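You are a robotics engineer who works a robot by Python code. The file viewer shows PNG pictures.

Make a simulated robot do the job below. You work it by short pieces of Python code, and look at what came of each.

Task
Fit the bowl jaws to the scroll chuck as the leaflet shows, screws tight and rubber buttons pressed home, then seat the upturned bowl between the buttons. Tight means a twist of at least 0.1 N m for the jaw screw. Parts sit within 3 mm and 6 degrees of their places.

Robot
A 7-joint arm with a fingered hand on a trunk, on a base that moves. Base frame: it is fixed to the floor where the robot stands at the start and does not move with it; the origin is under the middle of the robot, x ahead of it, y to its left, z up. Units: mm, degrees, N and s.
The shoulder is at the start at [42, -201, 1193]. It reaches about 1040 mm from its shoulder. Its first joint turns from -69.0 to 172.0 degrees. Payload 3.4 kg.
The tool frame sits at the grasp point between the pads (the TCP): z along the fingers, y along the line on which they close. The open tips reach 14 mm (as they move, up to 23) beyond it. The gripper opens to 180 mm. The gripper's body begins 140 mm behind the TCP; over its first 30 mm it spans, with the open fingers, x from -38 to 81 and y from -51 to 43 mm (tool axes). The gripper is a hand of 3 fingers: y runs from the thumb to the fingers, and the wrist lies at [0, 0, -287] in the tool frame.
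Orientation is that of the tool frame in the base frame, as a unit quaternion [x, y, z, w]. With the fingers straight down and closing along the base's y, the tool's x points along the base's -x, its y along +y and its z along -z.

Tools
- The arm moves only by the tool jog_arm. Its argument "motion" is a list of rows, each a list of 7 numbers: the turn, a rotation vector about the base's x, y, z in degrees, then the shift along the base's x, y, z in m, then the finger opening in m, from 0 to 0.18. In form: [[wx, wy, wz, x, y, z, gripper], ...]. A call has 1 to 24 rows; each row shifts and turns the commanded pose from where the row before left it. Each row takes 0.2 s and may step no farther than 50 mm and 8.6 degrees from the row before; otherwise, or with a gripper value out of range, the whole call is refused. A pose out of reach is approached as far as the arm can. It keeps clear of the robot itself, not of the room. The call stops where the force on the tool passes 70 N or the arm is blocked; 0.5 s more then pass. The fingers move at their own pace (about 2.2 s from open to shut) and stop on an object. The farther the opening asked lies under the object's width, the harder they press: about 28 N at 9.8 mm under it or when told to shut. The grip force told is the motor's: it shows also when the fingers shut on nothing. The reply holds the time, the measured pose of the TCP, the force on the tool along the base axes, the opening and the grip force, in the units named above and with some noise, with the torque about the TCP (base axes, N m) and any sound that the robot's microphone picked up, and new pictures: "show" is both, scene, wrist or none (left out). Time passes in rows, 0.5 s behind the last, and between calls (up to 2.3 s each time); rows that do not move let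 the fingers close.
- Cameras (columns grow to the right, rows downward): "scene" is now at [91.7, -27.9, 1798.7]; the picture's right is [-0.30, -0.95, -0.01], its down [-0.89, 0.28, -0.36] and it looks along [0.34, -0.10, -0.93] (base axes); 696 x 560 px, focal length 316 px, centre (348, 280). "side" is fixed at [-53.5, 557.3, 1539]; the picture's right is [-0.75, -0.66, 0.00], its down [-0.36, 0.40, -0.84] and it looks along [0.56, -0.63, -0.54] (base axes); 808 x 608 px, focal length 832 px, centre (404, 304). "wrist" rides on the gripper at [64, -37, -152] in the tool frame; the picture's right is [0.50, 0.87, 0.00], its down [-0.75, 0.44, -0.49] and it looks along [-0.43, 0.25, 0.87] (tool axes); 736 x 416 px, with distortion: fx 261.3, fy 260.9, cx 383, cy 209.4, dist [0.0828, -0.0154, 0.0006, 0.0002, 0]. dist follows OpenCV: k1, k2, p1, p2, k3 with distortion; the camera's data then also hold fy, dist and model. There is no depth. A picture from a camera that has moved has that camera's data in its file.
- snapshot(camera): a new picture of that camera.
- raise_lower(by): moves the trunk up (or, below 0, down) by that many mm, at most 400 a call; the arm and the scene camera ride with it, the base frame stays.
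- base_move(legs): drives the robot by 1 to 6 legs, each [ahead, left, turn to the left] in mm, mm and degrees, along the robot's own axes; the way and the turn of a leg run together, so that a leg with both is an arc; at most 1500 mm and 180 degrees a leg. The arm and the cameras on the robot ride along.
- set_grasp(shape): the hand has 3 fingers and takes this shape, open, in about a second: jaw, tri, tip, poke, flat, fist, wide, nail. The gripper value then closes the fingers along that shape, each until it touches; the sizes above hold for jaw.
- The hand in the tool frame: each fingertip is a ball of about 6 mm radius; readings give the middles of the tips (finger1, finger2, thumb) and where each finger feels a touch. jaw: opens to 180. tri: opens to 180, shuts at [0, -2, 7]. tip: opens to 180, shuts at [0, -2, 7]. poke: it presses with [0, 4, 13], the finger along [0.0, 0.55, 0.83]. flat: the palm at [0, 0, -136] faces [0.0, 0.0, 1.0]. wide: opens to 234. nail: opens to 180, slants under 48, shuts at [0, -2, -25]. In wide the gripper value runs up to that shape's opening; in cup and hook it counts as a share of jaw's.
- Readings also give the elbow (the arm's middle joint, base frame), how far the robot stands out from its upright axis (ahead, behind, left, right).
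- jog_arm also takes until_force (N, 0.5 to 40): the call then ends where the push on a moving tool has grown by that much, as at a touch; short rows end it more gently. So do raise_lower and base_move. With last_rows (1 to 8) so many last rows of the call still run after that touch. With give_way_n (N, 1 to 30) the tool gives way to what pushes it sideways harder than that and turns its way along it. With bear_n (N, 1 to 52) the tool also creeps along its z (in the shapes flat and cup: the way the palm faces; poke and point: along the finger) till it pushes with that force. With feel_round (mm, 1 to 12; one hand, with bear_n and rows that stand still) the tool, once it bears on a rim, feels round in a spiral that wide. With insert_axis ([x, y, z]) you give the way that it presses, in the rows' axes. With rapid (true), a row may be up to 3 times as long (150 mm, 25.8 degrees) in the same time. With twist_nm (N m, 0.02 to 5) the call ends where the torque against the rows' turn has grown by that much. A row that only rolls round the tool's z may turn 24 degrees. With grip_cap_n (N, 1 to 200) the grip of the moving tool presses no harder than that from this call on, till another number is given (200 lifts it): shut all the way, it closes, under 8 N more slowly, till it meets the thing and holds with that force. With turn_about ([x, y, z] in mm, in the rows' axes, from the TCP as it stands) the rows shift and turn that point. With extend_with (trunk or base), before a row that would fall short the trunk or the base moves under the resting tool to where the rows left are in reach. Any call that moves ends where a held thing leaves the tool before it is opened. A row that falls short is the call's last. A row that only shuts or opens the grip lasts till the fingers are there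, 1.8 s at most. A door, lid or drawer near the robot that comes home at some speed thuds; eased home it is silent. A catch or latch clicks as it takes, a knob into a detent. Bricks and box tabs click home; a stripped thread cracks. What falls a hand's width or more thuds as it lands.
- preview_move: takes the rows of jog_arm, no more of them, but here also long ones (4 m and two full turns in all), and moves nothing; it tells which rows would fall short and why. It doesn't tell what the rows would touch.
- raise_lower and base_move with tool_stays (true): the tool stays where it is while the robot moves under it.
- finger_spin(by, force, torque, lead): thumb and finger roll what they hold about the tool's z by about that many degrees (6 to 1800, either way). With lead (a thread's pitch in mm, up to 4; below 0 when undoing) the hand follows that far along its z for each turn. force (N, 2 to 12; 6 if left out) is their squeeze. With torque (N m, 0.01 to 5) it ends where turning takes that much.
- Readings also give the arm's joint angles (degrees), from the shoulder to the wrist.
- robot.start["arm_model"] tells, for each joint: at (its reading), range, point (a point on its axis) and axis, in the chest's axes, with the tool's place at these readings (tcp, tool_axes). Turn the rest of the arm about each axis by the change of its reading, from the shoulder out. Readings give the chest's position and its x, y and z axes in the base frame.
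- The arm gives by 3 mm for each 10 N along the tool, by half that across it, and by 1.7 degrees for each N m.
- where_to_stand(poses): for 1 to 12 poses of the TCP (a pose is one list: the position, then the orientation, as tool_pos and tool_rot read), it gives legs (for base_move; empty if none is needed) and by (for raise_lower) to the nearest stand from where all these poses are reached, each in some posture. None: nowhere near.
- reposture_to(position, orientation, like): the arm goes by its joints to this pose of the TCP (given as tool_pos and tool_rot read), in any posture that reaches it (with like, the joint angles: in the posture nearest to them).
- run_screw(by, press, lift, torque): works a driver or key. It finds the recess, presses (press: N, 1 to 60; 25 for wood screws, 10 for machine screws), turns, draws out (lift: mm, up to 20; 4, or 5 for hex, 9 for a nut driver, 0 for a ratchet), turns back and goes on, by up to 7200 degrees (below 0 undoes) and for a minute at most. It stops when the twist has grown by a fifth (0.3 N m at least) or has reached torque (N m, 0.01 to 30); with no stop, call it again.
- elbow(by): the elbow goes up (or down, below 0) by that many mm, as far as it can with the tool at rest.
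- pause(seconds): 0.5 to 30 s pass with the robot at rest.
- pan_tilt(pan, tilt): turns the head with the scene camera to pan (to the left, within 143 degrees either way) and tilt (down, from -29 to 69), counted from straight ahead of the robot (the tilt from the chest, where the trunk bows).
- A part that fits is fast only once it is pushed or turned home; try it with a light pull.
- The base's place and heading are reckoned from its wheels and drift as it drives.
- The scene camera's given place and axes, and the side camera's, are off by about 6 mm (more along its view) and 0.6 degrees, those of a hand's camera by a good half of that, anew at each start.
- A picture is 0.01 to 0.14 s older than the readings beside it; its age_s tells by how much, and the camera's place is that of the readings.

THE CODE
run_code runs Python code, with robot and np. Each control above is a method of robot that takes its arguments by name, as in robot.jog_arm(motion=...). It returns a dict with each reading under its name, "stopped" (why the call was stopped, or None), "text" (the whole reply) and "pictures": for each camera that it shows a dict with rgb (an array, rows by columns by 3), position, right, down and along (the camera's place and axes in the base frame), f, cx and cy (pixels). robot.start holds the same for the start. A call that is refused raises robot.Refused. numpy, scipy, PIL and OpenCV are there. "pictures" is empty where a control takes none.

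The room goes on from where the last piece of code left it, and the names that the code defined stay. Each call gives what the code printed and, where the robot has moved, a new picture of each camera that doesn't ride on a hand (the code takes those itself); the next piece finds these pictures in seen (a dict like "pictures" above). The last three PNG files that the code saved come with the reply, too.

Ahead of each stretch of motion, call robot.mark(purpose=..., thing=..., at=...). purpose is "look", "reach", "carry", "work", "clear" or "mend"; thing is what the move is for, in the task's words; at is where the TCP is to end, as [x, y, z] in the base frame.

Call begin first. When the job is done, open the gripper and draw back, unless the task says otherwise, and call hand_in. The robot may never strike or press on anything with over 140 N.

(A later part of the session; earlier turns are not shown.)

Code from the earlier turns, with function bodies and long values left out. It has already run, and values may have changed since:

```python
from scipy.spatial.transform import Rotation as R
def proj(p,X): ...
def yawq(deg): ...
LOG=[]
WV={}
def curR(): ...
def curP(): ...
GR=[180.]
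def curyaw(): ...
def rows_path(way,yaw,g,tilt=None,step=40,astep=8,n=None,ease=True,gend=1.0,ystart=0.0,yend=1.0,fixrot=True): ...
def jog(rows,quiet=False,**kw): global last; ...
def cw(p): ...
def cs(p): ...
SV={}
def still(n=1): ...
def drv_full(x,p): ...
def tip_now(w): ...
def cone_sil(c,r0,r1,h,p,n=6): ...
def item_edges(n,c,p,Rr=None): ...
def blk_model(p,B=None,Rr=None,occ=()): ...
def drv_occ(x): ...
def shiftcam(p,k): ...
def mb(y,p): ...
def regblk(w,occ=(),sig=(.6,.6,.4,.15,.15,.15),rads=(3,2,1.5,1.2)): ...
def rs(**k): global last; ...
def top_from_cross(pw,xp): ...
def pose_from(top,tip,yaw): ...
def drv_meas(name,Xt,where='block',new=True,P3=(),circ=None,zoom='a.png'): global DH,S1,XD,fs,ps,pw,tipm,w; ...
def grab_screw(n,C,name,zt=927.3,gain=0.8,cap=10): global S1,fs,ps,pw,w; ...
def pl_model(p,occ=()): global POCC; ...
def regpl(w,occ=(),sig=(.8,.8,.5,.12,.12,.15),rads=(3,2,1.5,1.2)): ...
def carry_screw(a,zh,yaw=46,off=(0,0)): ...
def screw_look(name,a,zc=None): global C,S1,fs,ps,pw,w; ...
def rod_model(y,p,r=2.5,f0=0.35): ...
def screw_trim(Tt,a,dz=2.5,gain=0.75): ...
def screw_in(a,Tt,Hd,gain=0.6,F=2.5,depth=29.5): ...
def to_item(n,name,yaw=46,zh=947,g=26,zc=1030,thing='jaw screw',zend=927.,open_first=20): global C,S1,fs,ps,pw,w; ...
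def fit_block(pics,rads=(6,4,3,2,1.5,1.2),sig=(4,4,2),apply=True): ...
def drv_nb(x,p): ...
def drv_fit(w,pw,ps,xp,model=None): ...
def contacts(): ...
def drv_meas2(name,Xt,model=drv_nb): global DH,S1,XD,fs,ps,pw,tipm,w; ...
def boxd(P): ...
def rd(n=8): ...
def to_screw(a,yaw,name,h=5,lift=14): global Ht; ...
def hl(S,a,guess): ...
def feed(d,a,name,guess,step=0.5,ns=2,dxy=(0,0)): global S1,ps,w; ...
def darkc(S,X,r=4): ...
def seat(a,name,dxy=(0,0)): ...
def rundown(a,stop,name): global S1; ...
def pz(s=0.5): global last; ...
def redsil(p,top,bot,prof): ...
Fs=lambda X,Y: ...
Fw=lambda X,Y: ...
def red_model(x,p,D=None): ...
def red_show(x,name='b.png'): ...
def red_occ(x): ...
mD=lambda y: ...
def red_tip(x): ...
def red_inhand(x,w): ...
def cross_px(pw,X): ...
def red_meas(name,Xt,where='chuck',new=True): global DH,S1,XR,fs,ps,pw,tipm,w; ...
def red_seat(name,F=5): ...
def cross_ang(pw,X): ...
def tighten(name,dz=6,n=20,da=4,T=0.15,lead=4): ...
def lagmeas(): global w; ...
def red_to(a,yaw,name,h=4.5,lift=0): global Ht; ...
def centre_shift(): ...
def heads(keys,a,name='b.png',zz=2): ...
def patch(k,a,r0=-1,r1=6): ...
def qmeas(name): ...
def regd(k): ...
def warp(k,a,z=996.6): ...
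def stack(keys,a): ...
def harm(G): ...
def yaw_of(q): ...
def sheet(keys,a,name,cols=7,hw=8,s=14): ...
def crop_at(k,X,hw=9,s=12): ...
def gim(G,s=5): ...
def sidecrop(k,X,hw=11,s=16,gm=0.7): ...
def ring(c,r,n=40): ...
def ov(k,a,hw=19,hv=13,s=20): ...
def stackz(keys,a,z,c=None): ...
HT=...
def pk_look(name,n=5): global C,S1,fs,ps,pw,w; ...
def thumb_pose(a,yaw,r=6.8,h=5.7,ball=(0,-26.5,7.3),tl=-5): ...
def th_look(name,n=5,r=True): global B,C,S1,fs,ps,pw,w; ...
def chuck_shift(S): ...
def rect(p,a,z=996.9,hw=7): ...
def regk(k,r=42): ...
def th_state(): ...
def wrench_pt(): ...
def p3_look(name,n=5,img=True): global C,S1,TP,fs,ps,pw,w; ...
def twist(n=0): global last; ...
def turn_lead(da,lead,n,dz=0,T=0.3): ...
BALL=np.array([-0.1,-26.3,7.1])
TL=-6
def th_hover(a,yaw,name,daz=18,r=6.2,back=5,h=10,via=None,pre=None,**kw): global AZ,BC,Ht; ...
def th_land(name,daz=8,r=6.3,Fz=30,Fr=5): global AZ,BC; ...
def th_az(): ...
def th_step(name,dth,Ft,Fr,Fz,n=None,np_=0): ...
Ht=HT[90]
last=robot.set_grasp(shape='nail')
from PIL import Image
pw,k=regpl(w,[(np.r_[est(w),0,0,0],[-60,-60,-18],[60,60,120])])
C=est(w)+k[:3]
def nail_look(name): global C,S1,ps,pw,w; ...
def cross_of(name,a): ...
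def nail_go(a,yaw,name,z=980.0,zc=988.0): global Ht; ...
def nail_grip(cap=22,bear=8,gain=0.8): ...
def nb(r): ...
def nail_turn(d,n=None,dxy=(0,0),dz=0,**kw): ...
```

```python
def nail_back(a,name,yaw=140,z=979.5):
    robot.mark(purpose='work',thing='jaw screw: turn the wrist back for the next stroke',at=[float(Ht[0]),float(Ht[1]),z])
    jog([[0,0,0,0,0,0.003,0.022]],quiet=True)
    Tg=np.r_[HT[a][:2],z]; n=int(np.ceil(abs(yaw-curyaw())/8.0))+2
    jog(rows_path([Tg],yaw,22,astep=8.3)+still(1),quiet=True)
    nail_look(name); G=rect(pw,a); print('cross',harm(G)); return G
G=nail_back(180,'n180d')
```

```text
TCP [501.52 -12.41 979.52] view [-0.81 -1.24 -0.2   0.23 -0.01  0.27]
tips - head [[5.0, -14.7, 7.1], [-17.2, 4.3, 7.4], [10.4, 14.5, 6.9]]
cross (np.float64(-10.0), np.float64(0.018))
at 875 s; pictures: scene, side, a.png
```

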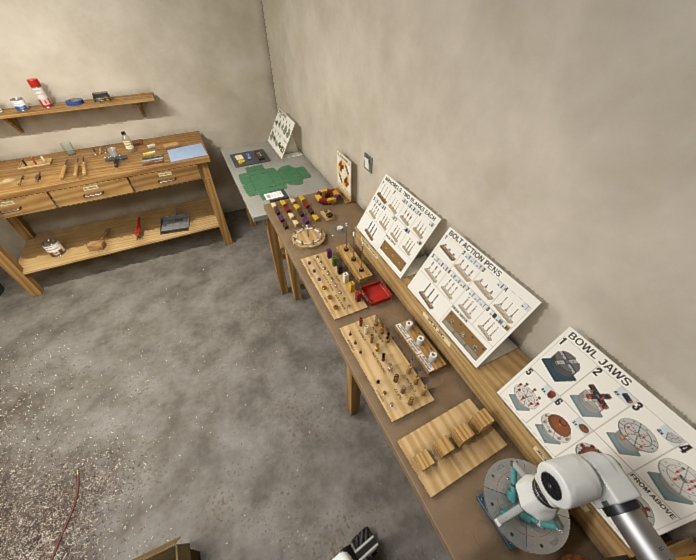

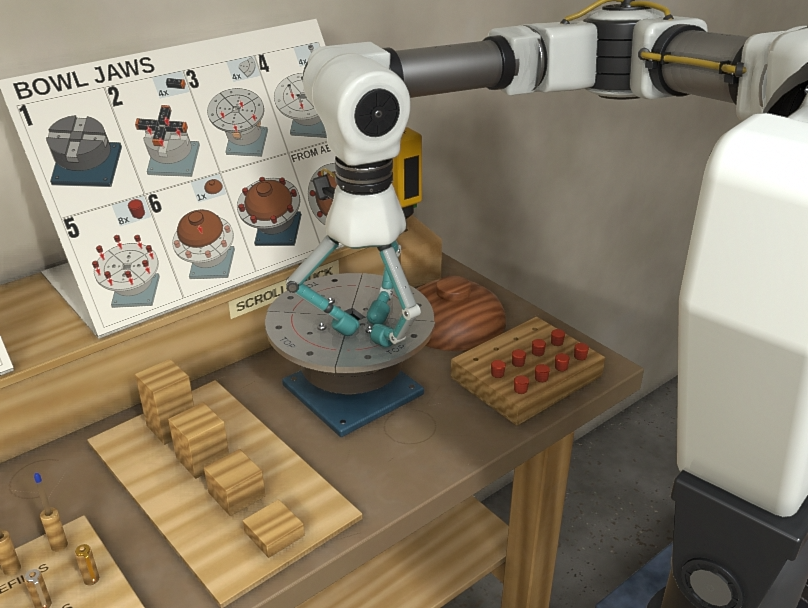

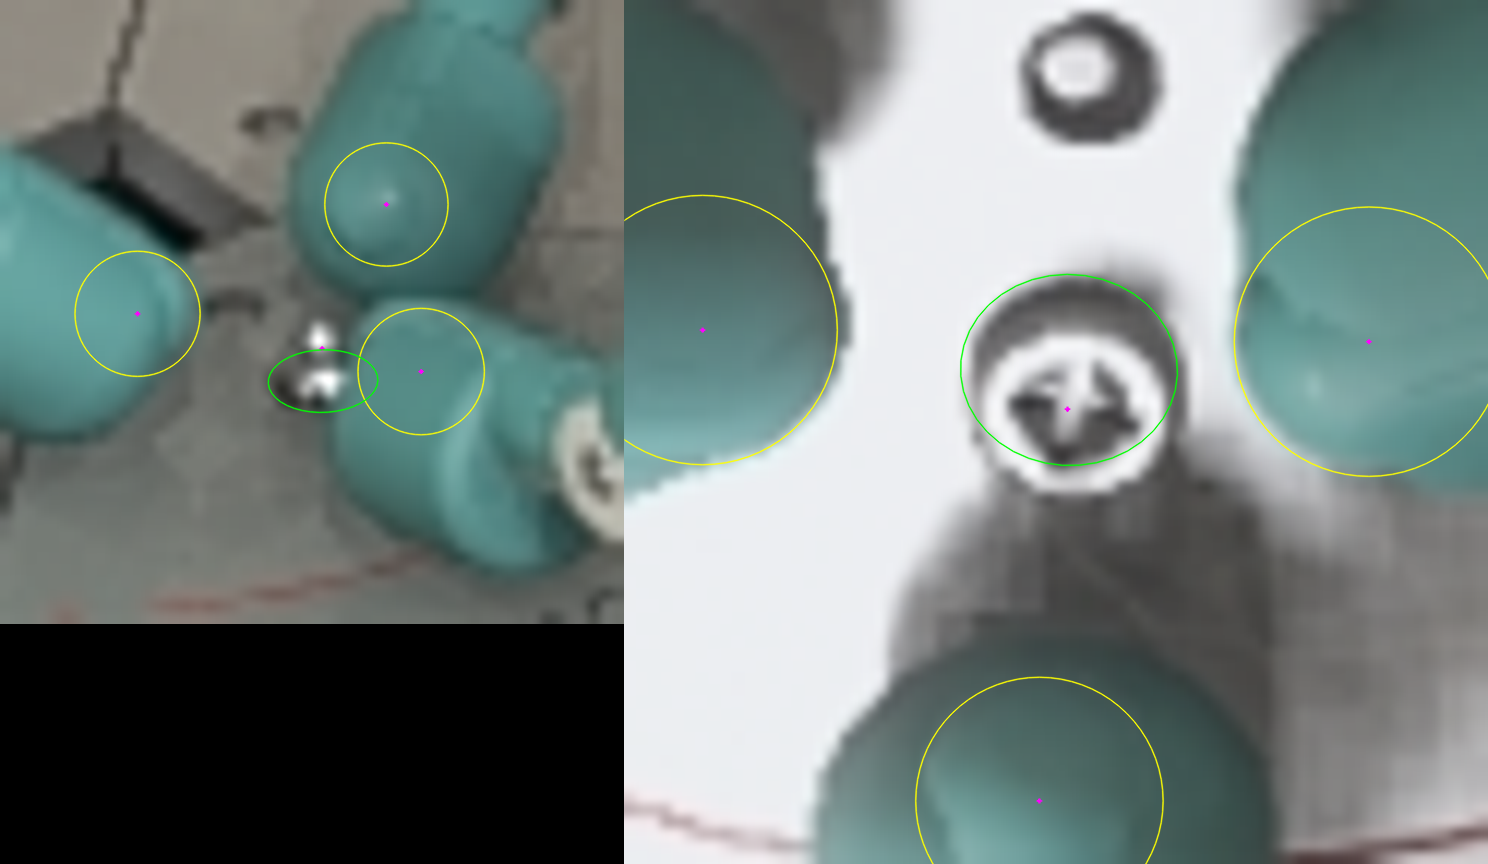

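```python
NC=np.array([0,0,-20.0])
def nail_grip2(tl=-8,bear=20,cap=28,gain=0.8):
    global C
    yaw=curyaw(); Rt=yawq(yaw)*R.from_euler('x',tl,degrees=True)
    Tg=np.r_[Ht[:2],993.6+1.2]-Rt.apply(NC); d=Tg-C
    if abs(tl)>0: d[2]+=2.2
    wv=(Rt*curR().inv()).as_rotvec(degrees=True)
    robot.mark(purpose='work',thing='jaw screw: tighten with the fingertips',at=[float(v) for v in Tg])
    jog([[*map(float,wv/2),d[0]*gain/2000,d[1]*gain/2000,d[2]*.3/1000,0.020],[*map(float,wv/2),d[0]*gain/2000,d[1]*gain/2000,d[2]*.7/1000,0.020]],quiet=True); nb(last)
    jog([[0,0,0,0,0,0,0.020]]*3,bear_n=bear,quiet=True); nb(last)
    jog([[0,0,0,0,0,0,0.0]]*2,grip_cap_n=cap,bear_n=bear,quiet=True); nb(last)
def nail_turn2(d,n=None,dz=0,st=1,**kw):
    n=n or int(np.ceil(abs(d)/8.3)); t=np.array(last['fingertips']); pv=curR().apply(NC)
    F=np.array(last.get('mean force',last['contact_force']),float); sh=np.r_[F[:2]/1.5*0.6,dz]
    jog([[0,0,d/n,*map(float,sh/n/1000),0.0]]*n+[[0,0,0,0,0,0,0.0]]*st,quiet=True,turn_about=[float(v) for v in pv],**kw); nb(last)
nail_grip2()
nail_turn2(-40); 
nail_look('n180e'); twist(1)
```

```text
yaw 140 P [500.8, -15.2, 977.0] F [0.8, 0.8, 3.1] Tz -0.04 op 20.5 0.0 lag [-2. -0. -1.] r [17.4 16.4 16. ] z [-25.  -25.1 -25.3] touch [None, None, [-0.5, -15.3, -18.0]] 
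yaw 140 P [501.8, -12.2, 973.6] F [3.19, 2.16, 11.66] Tz -0.02 op 20.1 0.0 lag [ 2. -0.  2.] r [16.5 16.4 12.3] z [-25.  -25.1 -27.1] touch [None, None, [-0.1, -12.0, -19.7]] 
yaw 140 P [501.1, -15.2, 973.2] F [2.53, 2.53, 14.92] Tz -0.01 op 9.2 5.9 lag [-5.  6. -2.] r [10.1 11.1  5.5] z [-27.  -26.2 -28.3] touch [[6.0, 2.7, -20.7], [-6.2, 1.7, -22.0], [-0.2, -4.5, -22.1]] 
yaw 100 P [501.0, -14.6, 971.9] F [0.7, -2.8, 15.1] Tz 0.08 op 8.2 17.9 lag [-25. -19. -16.] r [ 9.5 11.2  3.7] z [-27.2 -26.2 -28.6] touch [[5.9, 1.8, -20.9], [-5.3, 5.2, -22.2], [-0.4, -3.1, -23.6]] 
TCP [501.14 -13.95 972.07] view [ 0.07  0.44 -0.04  0.12  0.09  0.21]
tips - head [[4.0, -9.1, 1.7], [-6.6, 6.0, 1.8], [6.7, 2.1, 2.5]]
F [ 0.8 -2.7 14.8] Tz [0.08, 0.06] twist about the screw 0.072
at 880 s; pictures: scene, side, a.png
```

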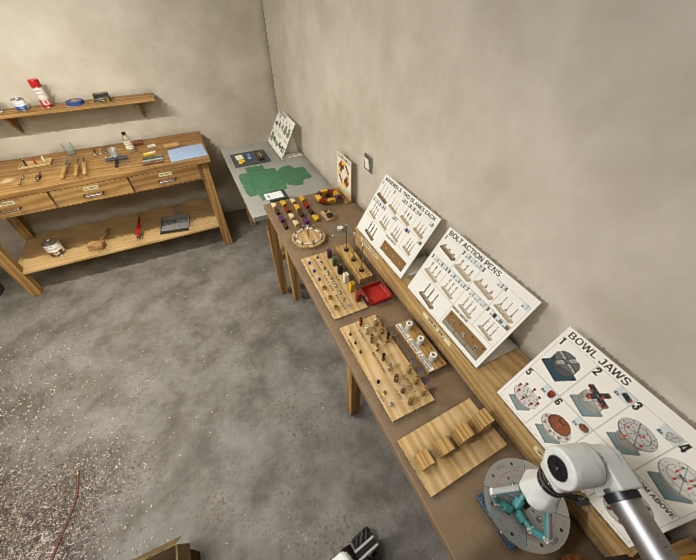

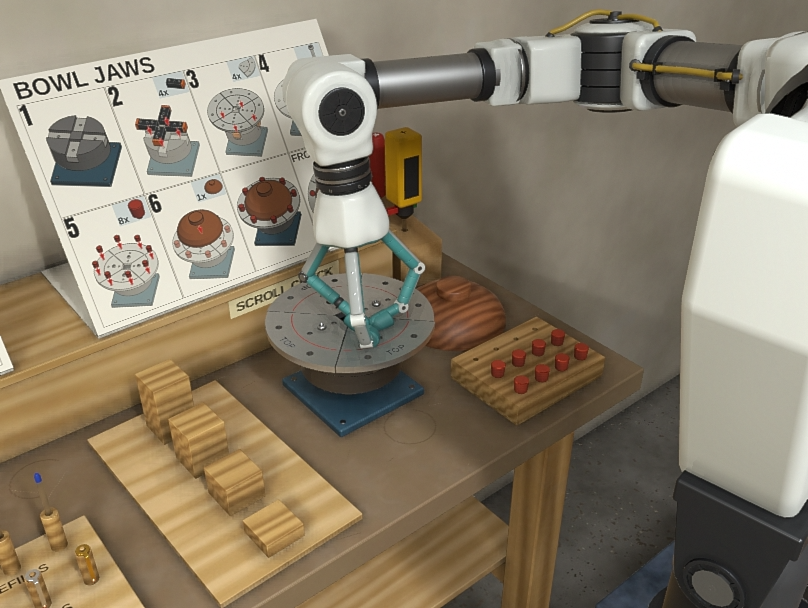

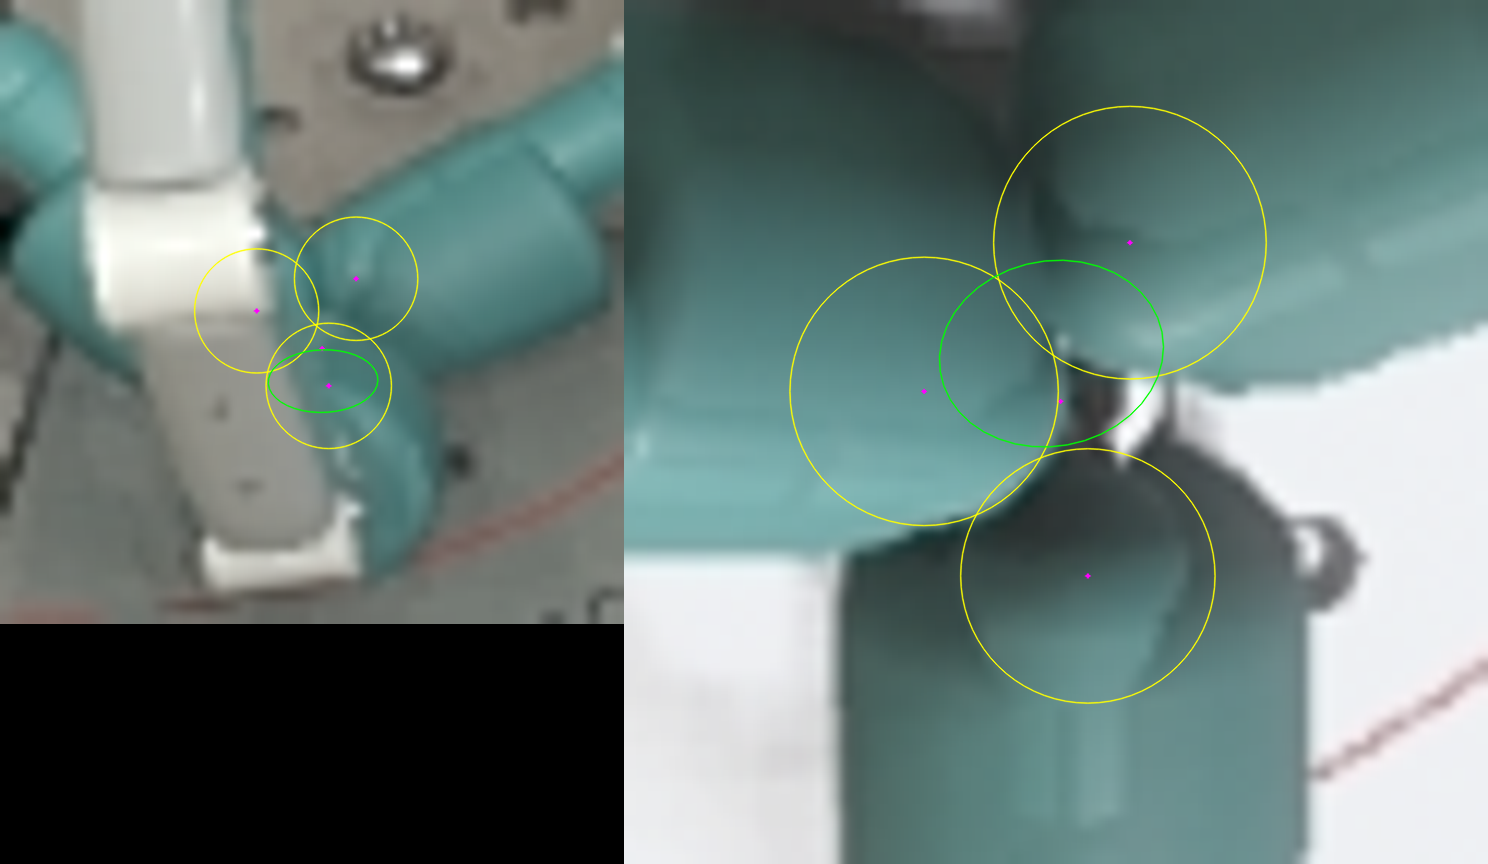

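```python
nb(last)
nail_turn2(-25); twist(1)
nail_look('n180f')
```

```text
yaw 100 P [501.1, -14.6, 971.7] F [0.85, -2.69, 14.6] Tz 0.06 op 8.3 21.6 lag [-25. -19. -16.] r [ 9.5 11.2  3.7] z [-27.2 -26.2 -28.6] touch [[4.8, 1.4, -20.9], [-5.3, 5.4, -21.6], [-1.6, -2.4, -24.4]] 
yaw 75 P [500.9, -13.2, 971.1] F [1.4, -3.0, 14.8] Tz 0.05 op 7.1 27.7 lag [-31. -14. -10.] r [ 9.5 12.3  3.5] z [-28.7 -27.1 -29.7] touch [[4.7, -1.0, -22.2], [-5.6, 4.6, -22.4], [-1.3, -1.1, -24.5]] 
F [ 1.8 -2.9 14.7] Tz [0.05, 0.06] twist about the screw 0.057
TCP [501.39 -13.06 971.71] view [ 0.03  0.38  0.43 -0.05 -0.14  0.28]
tips - head [[1.2, -9.7, 2.7], [-1.5, 10.0, 1.9], [7.1, -0.8, 3.2]]
at 882 s; pictures: scene, side, a.png
```

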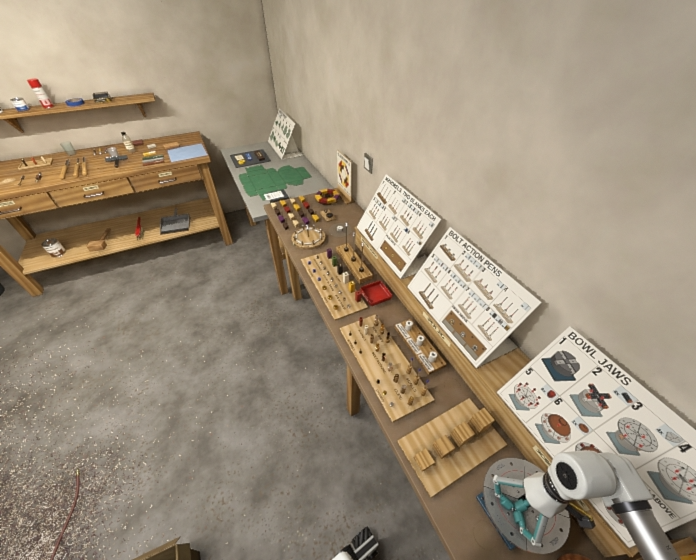

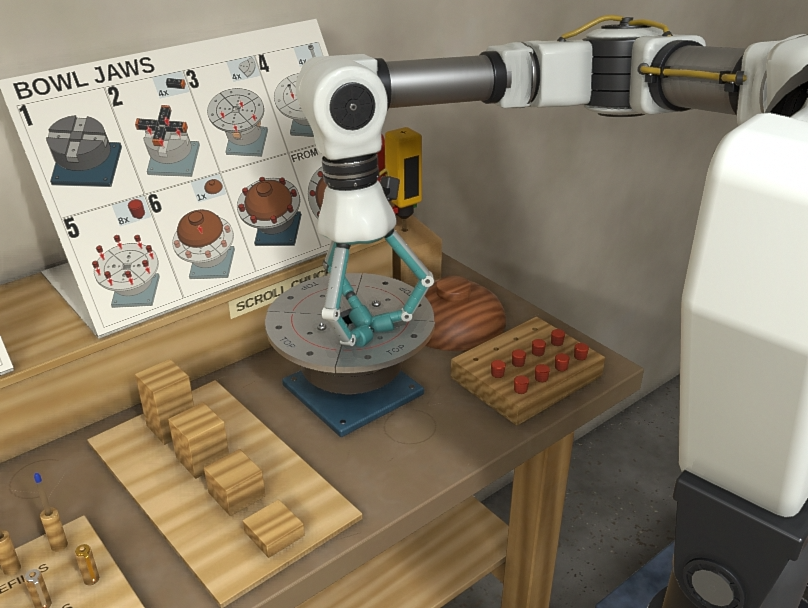

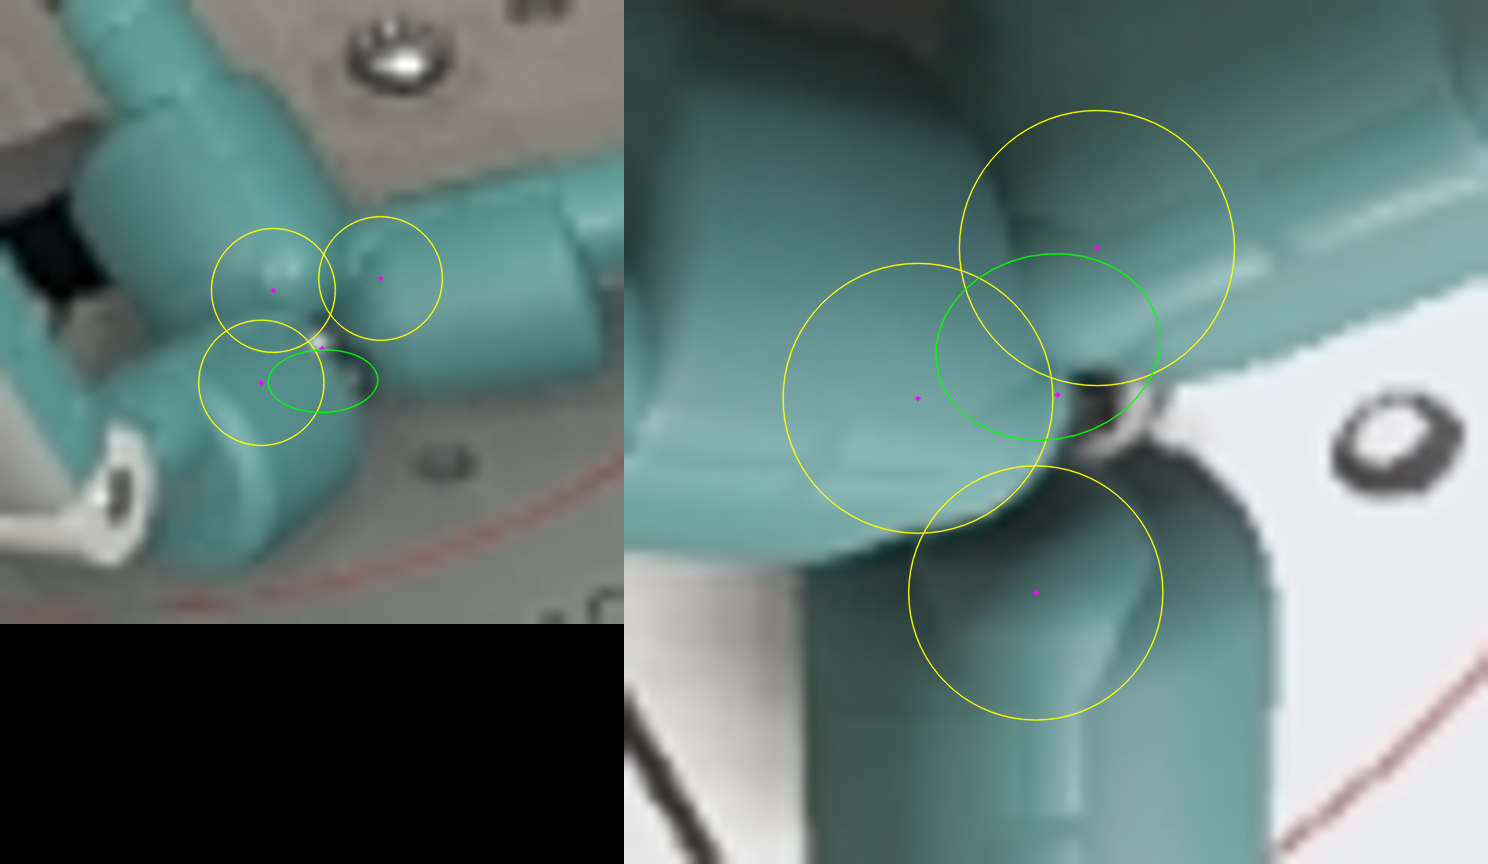

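```python
G=nail_back(180,'n180g')
```

```text
TCP [499.89 -14.29 976.24] view [ 0.28 -0.48  0.5   0.4  -0.06  0.42]
tips - head [[3.2, -17.2, 3.2], [-19.1, 1.8, 4.2], [9.4, 12.7, 2.5]]
cross (np.float64(-7.2), np.float64(0.035))
at 886 s; pictures: scene, side, a.png
```

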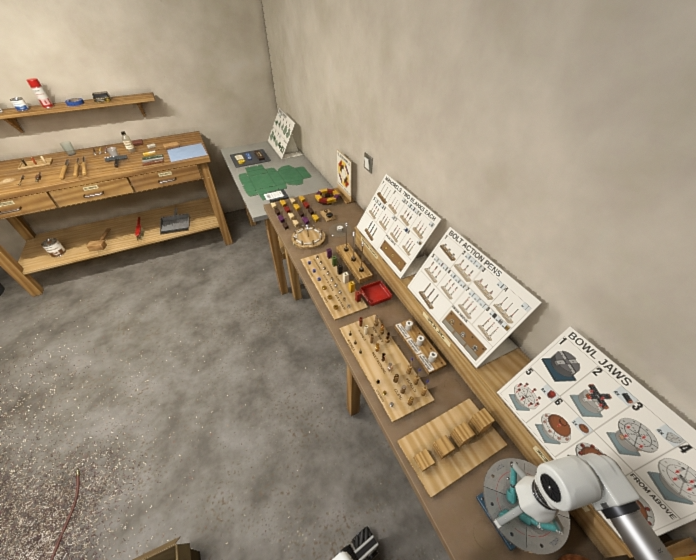

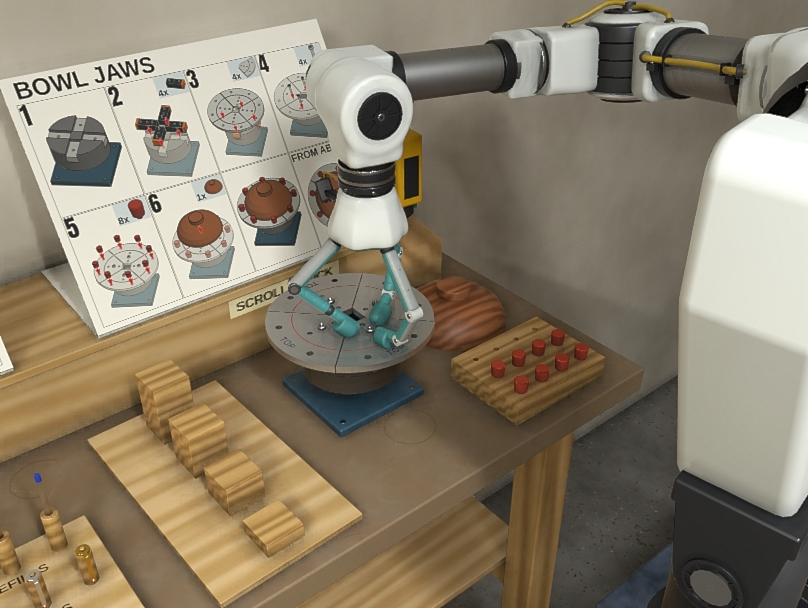

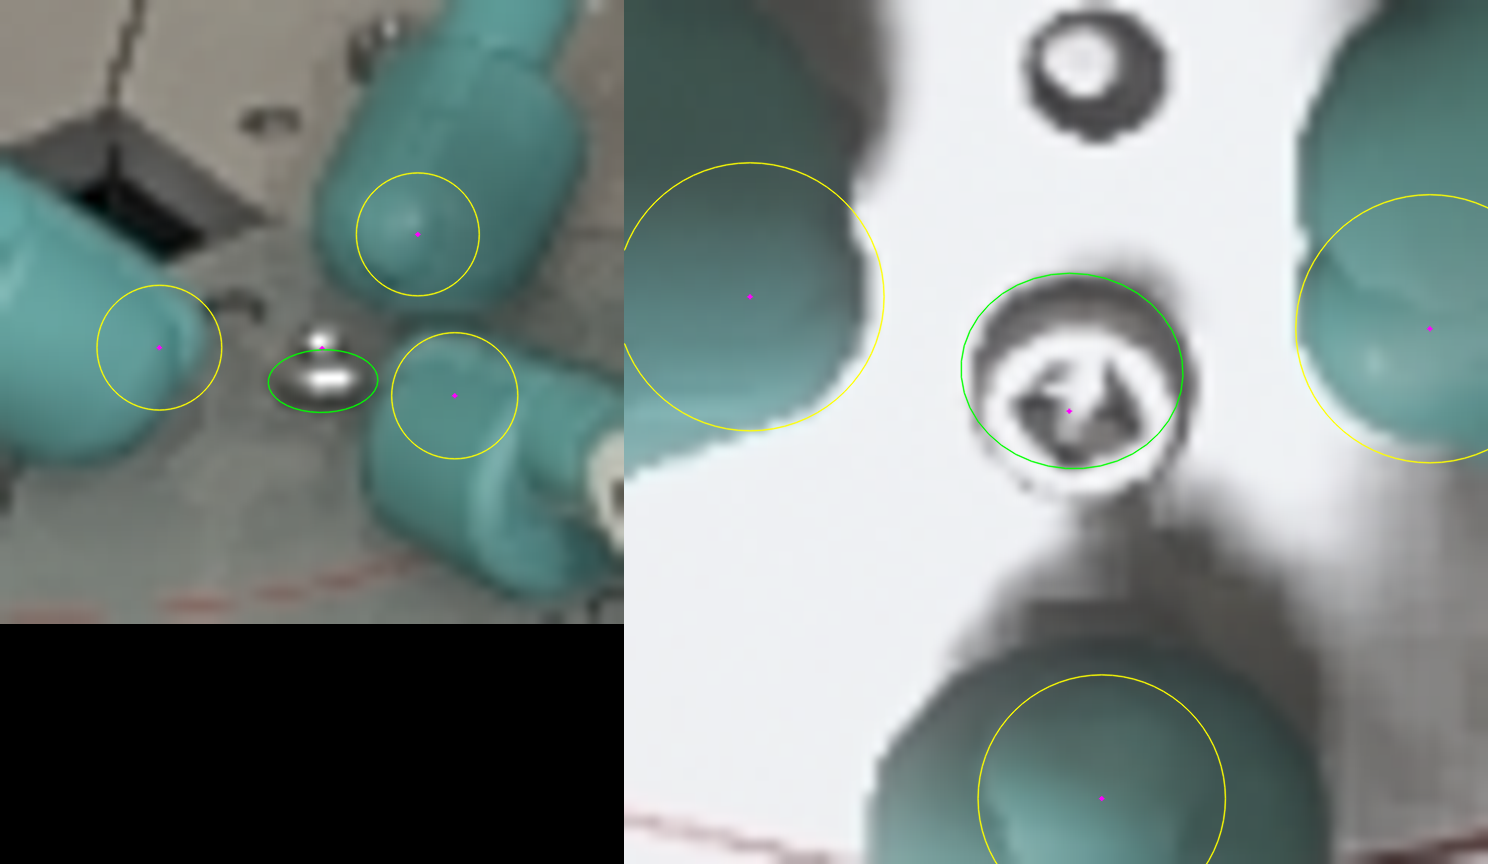

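```python
print(list(SV.keys())); print(list(WV.keys()))
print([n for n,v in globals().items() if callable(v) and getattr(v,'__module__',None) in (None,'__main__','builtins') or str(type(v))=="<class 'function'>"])
```

```text
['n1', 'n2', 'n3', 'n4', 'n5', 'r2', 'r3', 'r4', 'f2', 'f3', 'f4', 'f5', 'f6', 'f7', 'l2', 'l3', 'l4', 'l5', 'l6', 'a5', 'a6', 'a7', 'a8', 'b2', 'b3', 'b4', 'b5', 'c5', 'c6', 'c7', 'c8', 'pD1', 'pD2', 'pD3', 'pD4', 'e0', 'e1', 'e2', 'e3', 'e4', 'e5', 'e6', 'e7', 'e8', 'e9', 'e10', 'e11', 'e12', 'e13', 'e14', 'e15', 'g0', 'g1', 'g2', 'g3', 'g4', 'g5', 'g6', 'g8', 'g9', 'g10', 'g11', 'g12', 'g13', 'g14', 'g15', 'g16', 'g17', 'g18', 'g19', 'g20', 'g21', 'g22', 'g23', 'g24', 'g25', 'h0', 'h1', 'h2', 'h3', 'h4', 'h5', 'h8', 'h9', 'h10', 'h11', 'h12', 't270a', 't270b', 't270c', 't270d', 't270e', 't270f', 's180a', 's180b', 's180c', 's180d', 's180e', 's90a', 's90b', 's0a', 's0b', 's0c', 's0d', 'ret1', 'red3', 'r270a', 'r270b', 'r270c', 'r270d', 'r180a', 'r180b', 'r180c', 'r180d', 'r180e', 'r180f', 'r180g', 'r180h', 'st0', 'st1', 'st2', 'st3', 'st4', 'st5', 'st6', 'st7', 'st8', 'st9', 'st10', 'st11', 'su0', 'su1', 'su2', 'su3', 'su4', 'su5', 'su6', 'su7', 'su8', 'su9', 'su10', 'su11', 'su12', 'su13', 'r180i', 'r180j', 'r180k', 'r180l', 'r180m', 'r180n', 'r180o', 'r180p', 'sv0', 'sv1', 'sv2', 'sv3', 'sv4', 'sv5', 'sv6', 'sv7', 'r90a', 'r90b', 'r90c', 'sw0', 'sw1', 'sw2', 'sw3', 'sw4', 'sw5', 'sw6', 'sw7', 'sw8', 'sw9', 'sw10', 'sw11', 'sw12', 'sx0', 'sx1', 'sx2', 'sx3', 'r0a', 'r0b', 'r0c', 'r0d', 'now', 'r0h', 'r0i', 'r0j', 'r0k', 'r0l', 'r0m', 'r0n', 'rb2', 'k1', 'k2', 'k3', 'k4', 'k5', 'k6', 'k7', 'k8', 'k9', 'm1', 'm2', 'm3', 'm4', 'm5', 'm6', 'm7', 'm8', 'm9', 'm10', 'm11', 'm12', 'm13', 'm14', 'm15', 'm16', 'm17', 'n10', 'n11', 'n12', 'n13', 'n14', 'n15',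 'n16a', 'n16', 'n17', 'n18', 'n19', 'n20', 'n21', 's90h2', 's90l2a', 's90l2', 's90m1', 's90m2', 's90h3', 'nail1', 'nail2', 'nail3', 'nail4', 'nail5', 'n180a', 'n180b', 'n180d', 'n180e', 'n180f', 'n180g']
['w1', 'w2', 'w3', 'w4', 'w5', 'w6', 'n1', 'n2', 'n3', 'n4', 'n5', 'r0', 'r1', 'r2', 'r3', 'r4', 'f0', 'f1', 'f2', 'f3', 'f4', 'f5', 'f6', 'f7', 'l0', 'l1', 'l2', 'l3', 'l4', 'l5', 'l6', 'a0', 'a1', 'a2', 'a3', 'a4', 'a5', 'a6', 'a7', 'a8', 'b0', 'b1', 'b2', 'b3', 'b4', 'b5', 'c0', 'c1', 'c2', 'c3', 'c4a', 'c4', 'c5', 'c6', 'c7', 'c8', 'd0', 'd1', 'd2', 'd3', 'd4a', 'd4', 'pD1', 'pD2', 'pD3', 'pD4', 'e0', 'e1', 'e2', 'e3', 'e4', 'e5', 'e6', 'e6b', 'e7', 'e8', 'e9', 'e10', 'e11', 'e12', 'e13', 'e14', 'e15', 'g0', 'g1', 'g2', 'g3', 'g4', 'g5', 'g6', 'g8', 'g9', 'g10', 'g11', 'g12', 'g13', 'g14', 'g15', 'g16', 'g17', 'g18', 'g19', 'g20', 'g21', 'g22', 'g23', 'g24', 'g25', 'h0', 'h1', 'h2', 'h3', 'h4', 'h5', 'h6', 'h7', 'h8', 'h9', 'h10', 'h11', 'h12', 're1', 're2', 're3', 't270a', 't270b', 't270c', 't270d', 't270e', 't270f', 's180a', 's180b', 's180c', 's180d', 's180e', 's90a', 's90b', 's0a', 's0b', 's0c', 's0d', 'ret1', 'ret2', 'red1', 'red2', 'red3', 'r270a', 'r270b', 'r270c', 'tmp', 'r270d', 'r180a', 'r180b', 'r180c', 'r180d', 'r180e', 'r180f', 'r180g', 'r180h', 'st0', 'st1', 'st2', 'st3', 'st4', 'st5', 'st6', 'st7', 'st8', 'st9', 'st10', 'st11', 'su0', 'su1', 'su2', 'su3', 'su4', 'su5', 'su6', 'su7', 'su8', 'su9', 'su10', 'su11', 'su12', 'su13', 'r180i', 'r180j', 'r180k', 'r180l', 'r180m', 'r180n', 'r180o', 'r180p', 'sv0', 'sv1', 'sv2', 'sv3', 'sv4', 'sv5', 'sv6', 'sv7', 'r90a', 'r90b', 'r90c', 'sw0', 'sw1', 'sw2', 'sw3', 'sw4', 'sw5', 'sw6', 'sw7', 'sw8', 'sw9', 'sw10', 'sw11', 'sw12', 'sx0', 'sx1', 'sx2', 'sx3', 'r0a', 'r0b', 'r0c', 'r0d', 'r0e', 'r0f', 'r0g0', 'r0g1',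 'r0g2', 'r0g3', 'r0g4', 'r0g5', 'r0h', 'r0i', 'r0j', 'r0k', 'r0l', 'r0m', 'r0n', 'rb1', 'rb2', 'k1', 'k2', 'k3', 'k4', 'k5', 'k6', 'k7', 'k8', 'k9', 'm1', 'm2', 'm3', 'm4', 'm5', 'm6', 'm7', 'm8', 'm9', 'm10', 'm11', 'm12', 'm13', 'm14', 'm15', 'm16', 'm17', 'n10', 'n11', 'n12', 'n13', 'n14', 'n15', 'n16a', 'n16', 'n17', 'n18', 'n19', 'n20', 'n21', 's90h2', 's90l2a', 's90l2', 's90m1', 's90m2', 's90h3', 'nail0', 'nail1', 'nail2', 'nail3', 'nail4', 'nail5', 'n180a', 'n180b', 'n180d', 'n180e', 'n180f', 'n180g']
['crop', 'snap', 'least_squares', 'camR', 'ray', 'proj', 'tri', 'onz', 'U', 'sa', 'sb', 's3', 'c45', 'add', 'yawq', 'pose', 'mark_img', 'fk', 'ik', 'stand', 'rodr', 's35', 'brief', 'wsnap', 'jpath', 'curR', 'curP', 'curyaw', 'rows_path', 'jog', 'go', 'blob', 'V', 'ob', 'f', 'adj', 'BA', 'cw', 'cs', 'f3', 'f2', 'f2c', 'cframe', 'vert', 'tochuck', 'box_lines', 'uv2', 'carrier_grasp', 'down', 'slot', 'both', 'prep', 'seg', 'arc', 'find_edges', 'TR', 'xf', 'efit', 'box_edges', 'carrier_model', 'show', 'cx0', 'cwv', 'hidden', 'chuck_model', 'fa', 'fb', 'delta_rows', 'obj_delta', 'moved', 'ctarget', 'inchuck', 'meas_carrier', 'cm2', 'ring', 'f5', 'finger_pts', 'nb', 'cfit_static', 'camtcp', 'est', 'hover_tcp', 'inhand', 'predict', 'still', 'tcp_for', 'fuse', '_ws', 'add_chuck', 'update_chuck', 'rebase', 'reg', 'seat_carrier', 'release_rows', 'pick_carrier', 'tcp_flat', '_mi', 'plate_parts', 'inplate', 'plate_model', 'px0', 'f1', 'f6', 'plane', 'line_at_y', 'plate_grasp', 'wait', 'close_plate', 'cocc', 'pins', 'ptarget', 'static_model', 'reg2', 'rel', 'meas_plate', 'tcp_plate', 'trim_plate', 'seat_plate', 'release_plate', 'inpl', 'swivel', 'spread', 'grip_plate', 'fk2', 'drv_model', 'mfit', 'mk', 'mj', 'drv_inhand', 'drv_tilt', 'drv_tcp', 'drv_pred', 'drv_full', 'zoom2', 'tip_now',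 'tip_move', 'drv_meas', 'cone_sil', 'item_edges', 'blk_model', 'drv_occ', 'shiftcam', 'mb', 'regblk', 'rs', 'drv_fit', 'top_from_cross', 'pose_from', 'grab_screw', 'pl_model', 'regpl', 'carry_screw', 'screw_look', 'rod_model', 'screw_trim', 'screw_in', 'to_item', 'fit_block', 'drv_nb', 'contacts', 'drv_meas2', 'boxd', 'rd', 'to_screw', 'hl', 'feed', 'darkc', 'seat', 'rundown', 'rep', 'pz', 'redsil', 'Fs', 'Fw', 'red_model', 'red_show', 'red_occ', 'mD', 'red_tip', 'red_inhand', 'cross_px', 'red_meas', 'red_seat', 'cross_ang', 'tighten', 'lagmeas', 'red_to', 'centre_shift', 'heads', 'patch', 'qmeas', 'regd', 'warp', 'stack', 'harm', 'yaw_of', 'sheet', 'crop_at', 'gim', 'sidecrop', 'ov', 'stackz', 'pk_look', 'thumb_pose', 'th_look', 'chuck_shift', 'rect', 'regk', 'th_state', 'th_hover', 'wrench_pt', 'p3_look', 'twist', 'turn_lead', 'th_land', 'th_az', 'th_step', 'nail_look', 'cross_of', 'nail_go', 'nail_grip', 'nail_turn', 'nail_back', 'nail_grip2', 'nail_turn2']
at 886 s; pictures: none, as the robot has not moved
```

```python
def cropat(p,P,h,s):
    c=proj(p,np.array([P],float))[0]; im=Image.fromarray(np.clip(p['rgb'],0,255).astype(np.uint8))
    return im.transform((int(2*h*s),int(2*h*s)),Image.EXTENT,(c[0]-h,c[1]-h,c[0]+h,c[1]+h),Image.BICUBIC)
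names=[('s180a',180),('s180c',180),('s180e',180),('s0a',0),('s0c',0),('s0d',0)]
o=Image.new('RGB',(1560,520+260))
from PIL import ImageDraw
for i,(n,a) in enumerate(names):
    o.paste(cropat(cs(SV[n]),HT[a]+[0,0,8],26,5),(260*i,0))
    o.paste(cropat(cw(WV[n]) if False else WV[n],HT[a]+[0,0,3],16,260/32),(260*i,260))
    o.paste(cropat(cs(SV[n]),HT[a]+[0,0,80],130,1),(260*i,520))
o.save('a.png')
```

```text
at 886 s; pictures: a.png
```

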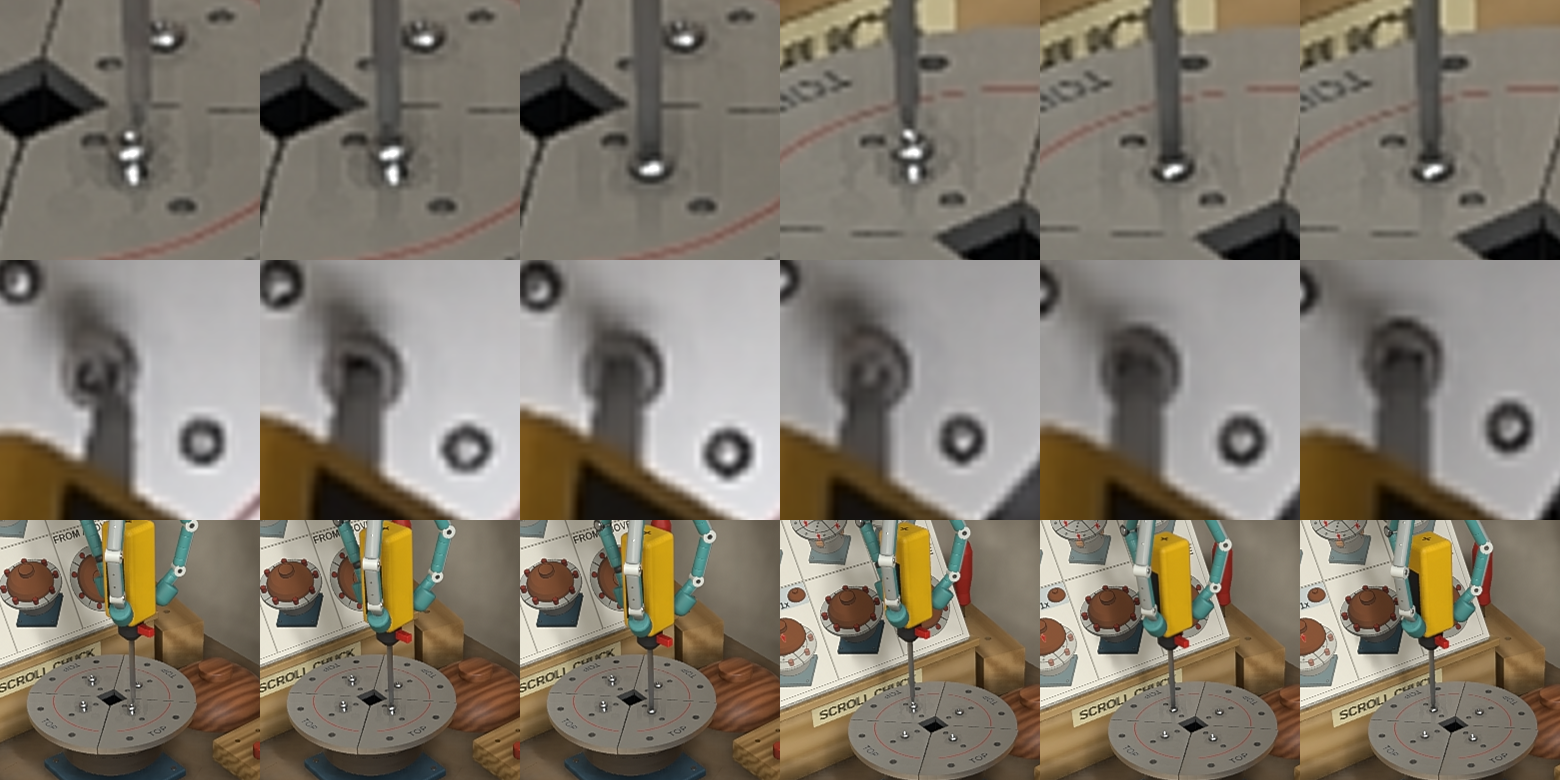

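```python
nbr=nb
robot.mark(purpose='reach',thing='edge of the jaw screw head, with the thumb',at=[float(Ht[0]),float(Ht[1])-25,1012.0])
jog(rows_path([[Ht[0]+2,Ht[1]-6,1034]],175,22,step=14,astep=8.3),quiet=True,grip_cap_n=200)
last=robot.set_grasp(shape='jaw'); GR[0]=180; LOG.append({k:v for k,v in last.items() if k!='pictures'})
def th_hover2(a,yaw,name,daz=8,r=4.5,back=6,h=12,via=None,gend=0.5,n=None):
    global Ht,AZ,BC
    Ht=HT[a]; AZ=np.radians(yaw+270+daz); er=np.array([np.cos(AZ),np.sin(AZ),0]); ey=np.array([np.cos(np.radians(yaw+270)),np.sin(np.radians(yaw+270)),0])
    BC=Ht+er*r+[0,0,6.0]; Bh=BC+ey*back+[0,0,h-6]
    Rt=yawq(yaw)*R.from_euler('x',TL,degrees=True); Tg=Bh-Rt.apply(BALL)
    robot.mark(purpose='reach',thing='edge of the jaw screw head, with the thumb',at=[float(v) for v in BC-Rt.apply(BALL)])
    jog(rows_path((via or [])+[Tg],yaw,40,tilt=Rt*yawq(yaw).inv(),step=10,astep=8.3,gend=gend,n=n)+[[0,0,0,0,0,0,0.04]],quiet=True)
    th_look(name,n=8); print('cross',harm(rect(pw,a)))
jog([[0,0,0,0,0,0,0.04]],quiet=True); print(last['opening'],curP())
th_hover2(180,200,'t180a',gend=0)
```

```text
39.9 [ 504.7  -19.2 1035. ]
TCP [ 506.62  -28.46 1019.36] ball-head [-3.8   9.23 12.86] r 9.98 az 112.4 view [-0.24 -0.19  1.18  0.13  0.05  0.17]
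cross (np.float64(-23.0), np.float64(0.059))
at 893 s; pictures: scene, side, a.png
```

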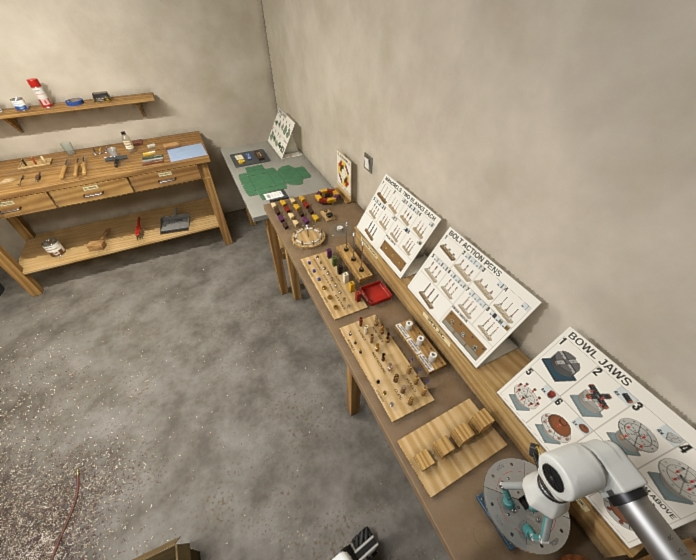

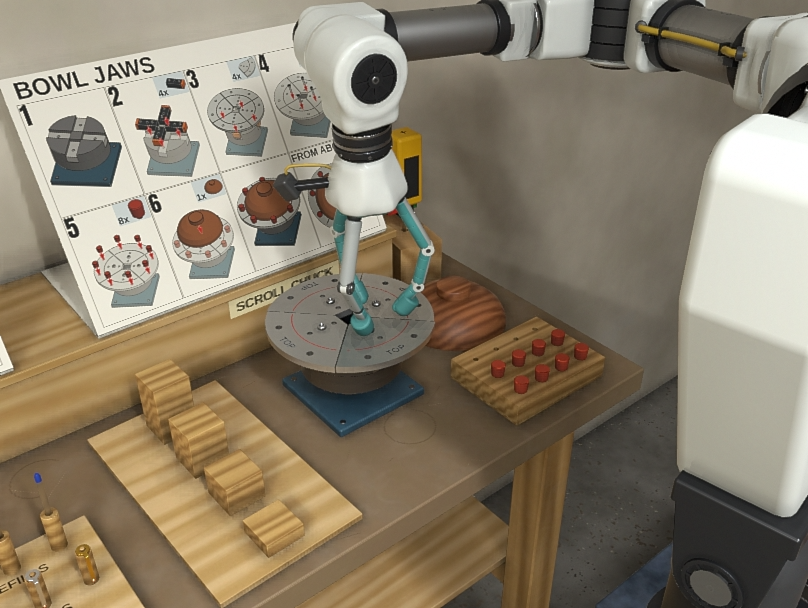

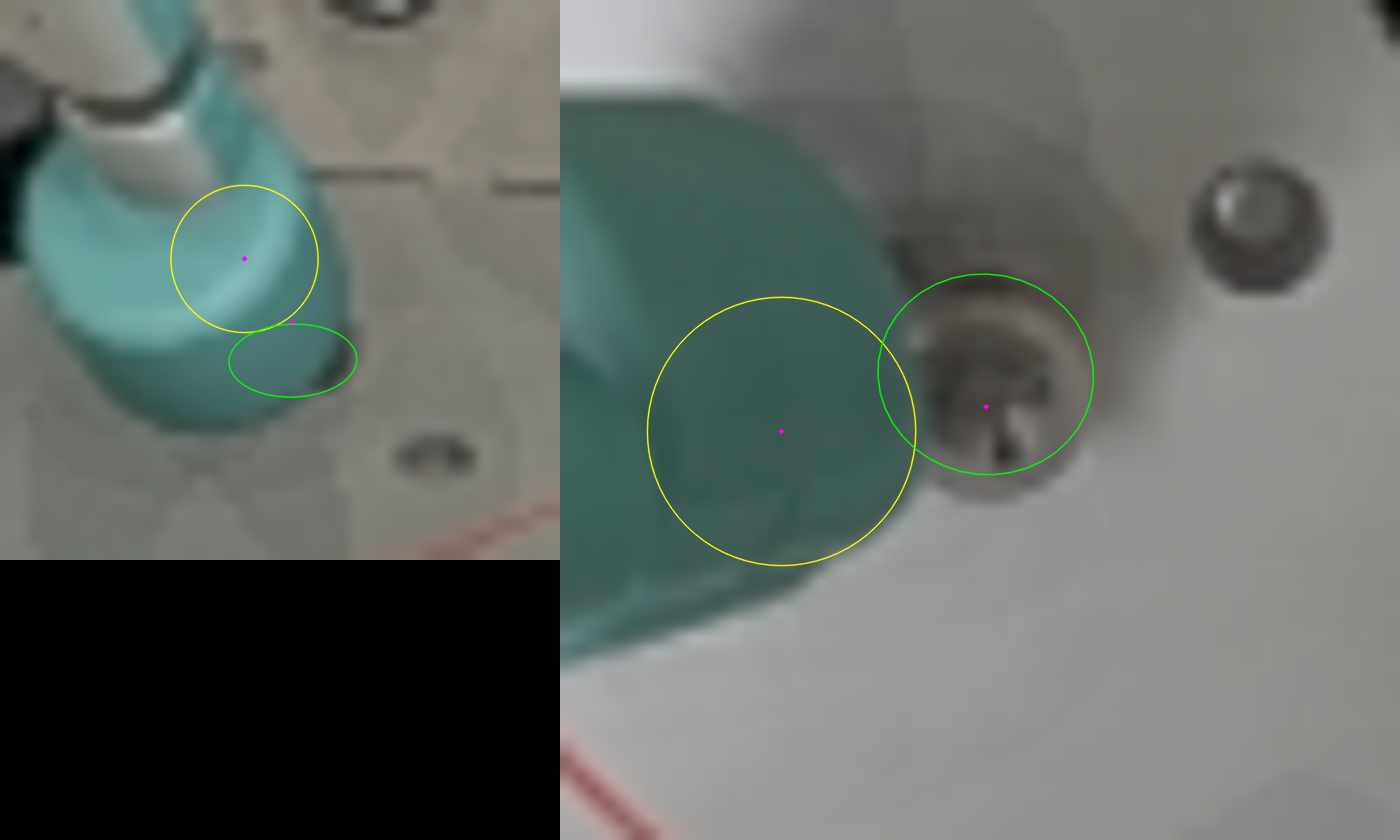

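```python
st=th_land('t180b',daz=8,r=4.3,Fz=32,Fr=5)
def couple():
    F=np.array(last.get('mean force',last['contact_force']),float); T=np.array(last['wrist_torque']); print('couple along F %.3f'%(F@T/np.linalg.norm(F)))
th_step('t180c',-32,13,6,46,n=5); couple()
```

```text
TCP [ 507.68  -32.96 1016.65] ball-head [-2.76  4.72 10.16] r 5.47 az 120.3 view [-0.07 -0.29 -0.13  0.07 -0.04  0.15]
error [ 0.82 -0.82 -3.46]
tool_pos: [507.8, -31.9, 1012.2] | contact_force: [-5.0, 2.3, 34.0] | wrist_torque: [0.81, 0.38, 0.08] | opening: 39.2 | finger_force: 0.1 | fingertips: [[21.3, 12.7, 7.6], [-23.6, 12.7, 6.8], [-0.7, -24.1, 6.9]] | joint angles: [84.6, 33.6, -86.0, 102.0, -97.8, 94.7, -42.2] | rpy [   4.28    0.52 -159.92]
   >> mean force: [-5.65, 2.27, 32.55] / touch: [-, -, [-0.8, -26.0, 14.4]] / joints allow a turn about the tool's z of: [220.0, -130.0] / stops so far: 2, the hardest at 88 N
TCP [ 507.9   -32.33 1012.55] ball-head [-2.56  3.25  6.47] r 4.13 az 128.2 view [-0.31  0.07  0.49  0.04  0.08  0.19]
on screw: cw 3.0 inward 5.3 down 32.5 | force slope 9, contact slope by r 14 by z 0 | total 33.1
contact by wrench [-2.7  4.1] r 5.0 az 124 | twist: by contact 0.017, by Tz 0.001
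tool_pos: [499.1, -33.1, 1010.7] | contact_force: [-10.4, 3.3, 43.9] | wrist_torque: [1.06, -0.04, 0.23] | opening: 39.9 | finger_force: 0.0 | fingertips: [[21.3, 12.7, 7.6], [-23.6, 12.7, 6.8], [-0.2, -23.6, 4.8]] | joint angles: [82.5, 33.7, -84.1, 100.8, -96.7, 96.2, -12.1] | rpy [  3.47  -0.12 168.63]
   >> mean force: [-10.06, 3.26, 44.01] / touch: [-, -, [-1.1, -24.2, 12.2]] / joints allow a turn about the tool's z of: [190.0, -160.0] / stops so far: 2, the hardest at 88 N
TCP [ 499.02  -33.26 1011.12] ball-head [1.6 3.3 7.5] r 3.66 az 64.2 view [-0.17 -0.27  0.55  0.12 -0.05  0.2 ]
on screw: cw 10.5 inward -1.5 down 44.0 | force slope -2, contact slope by r 11 by z 0 | total 45.3
contact by wrench [1.5 3.5] r 3.8 az 66 | twist: by contact 0.040, by Tz 0.017
az 126 -> 66, r 3.7, hand 169
couple along F -0.015
at 898 s; pictures: scene, side, a.png
```

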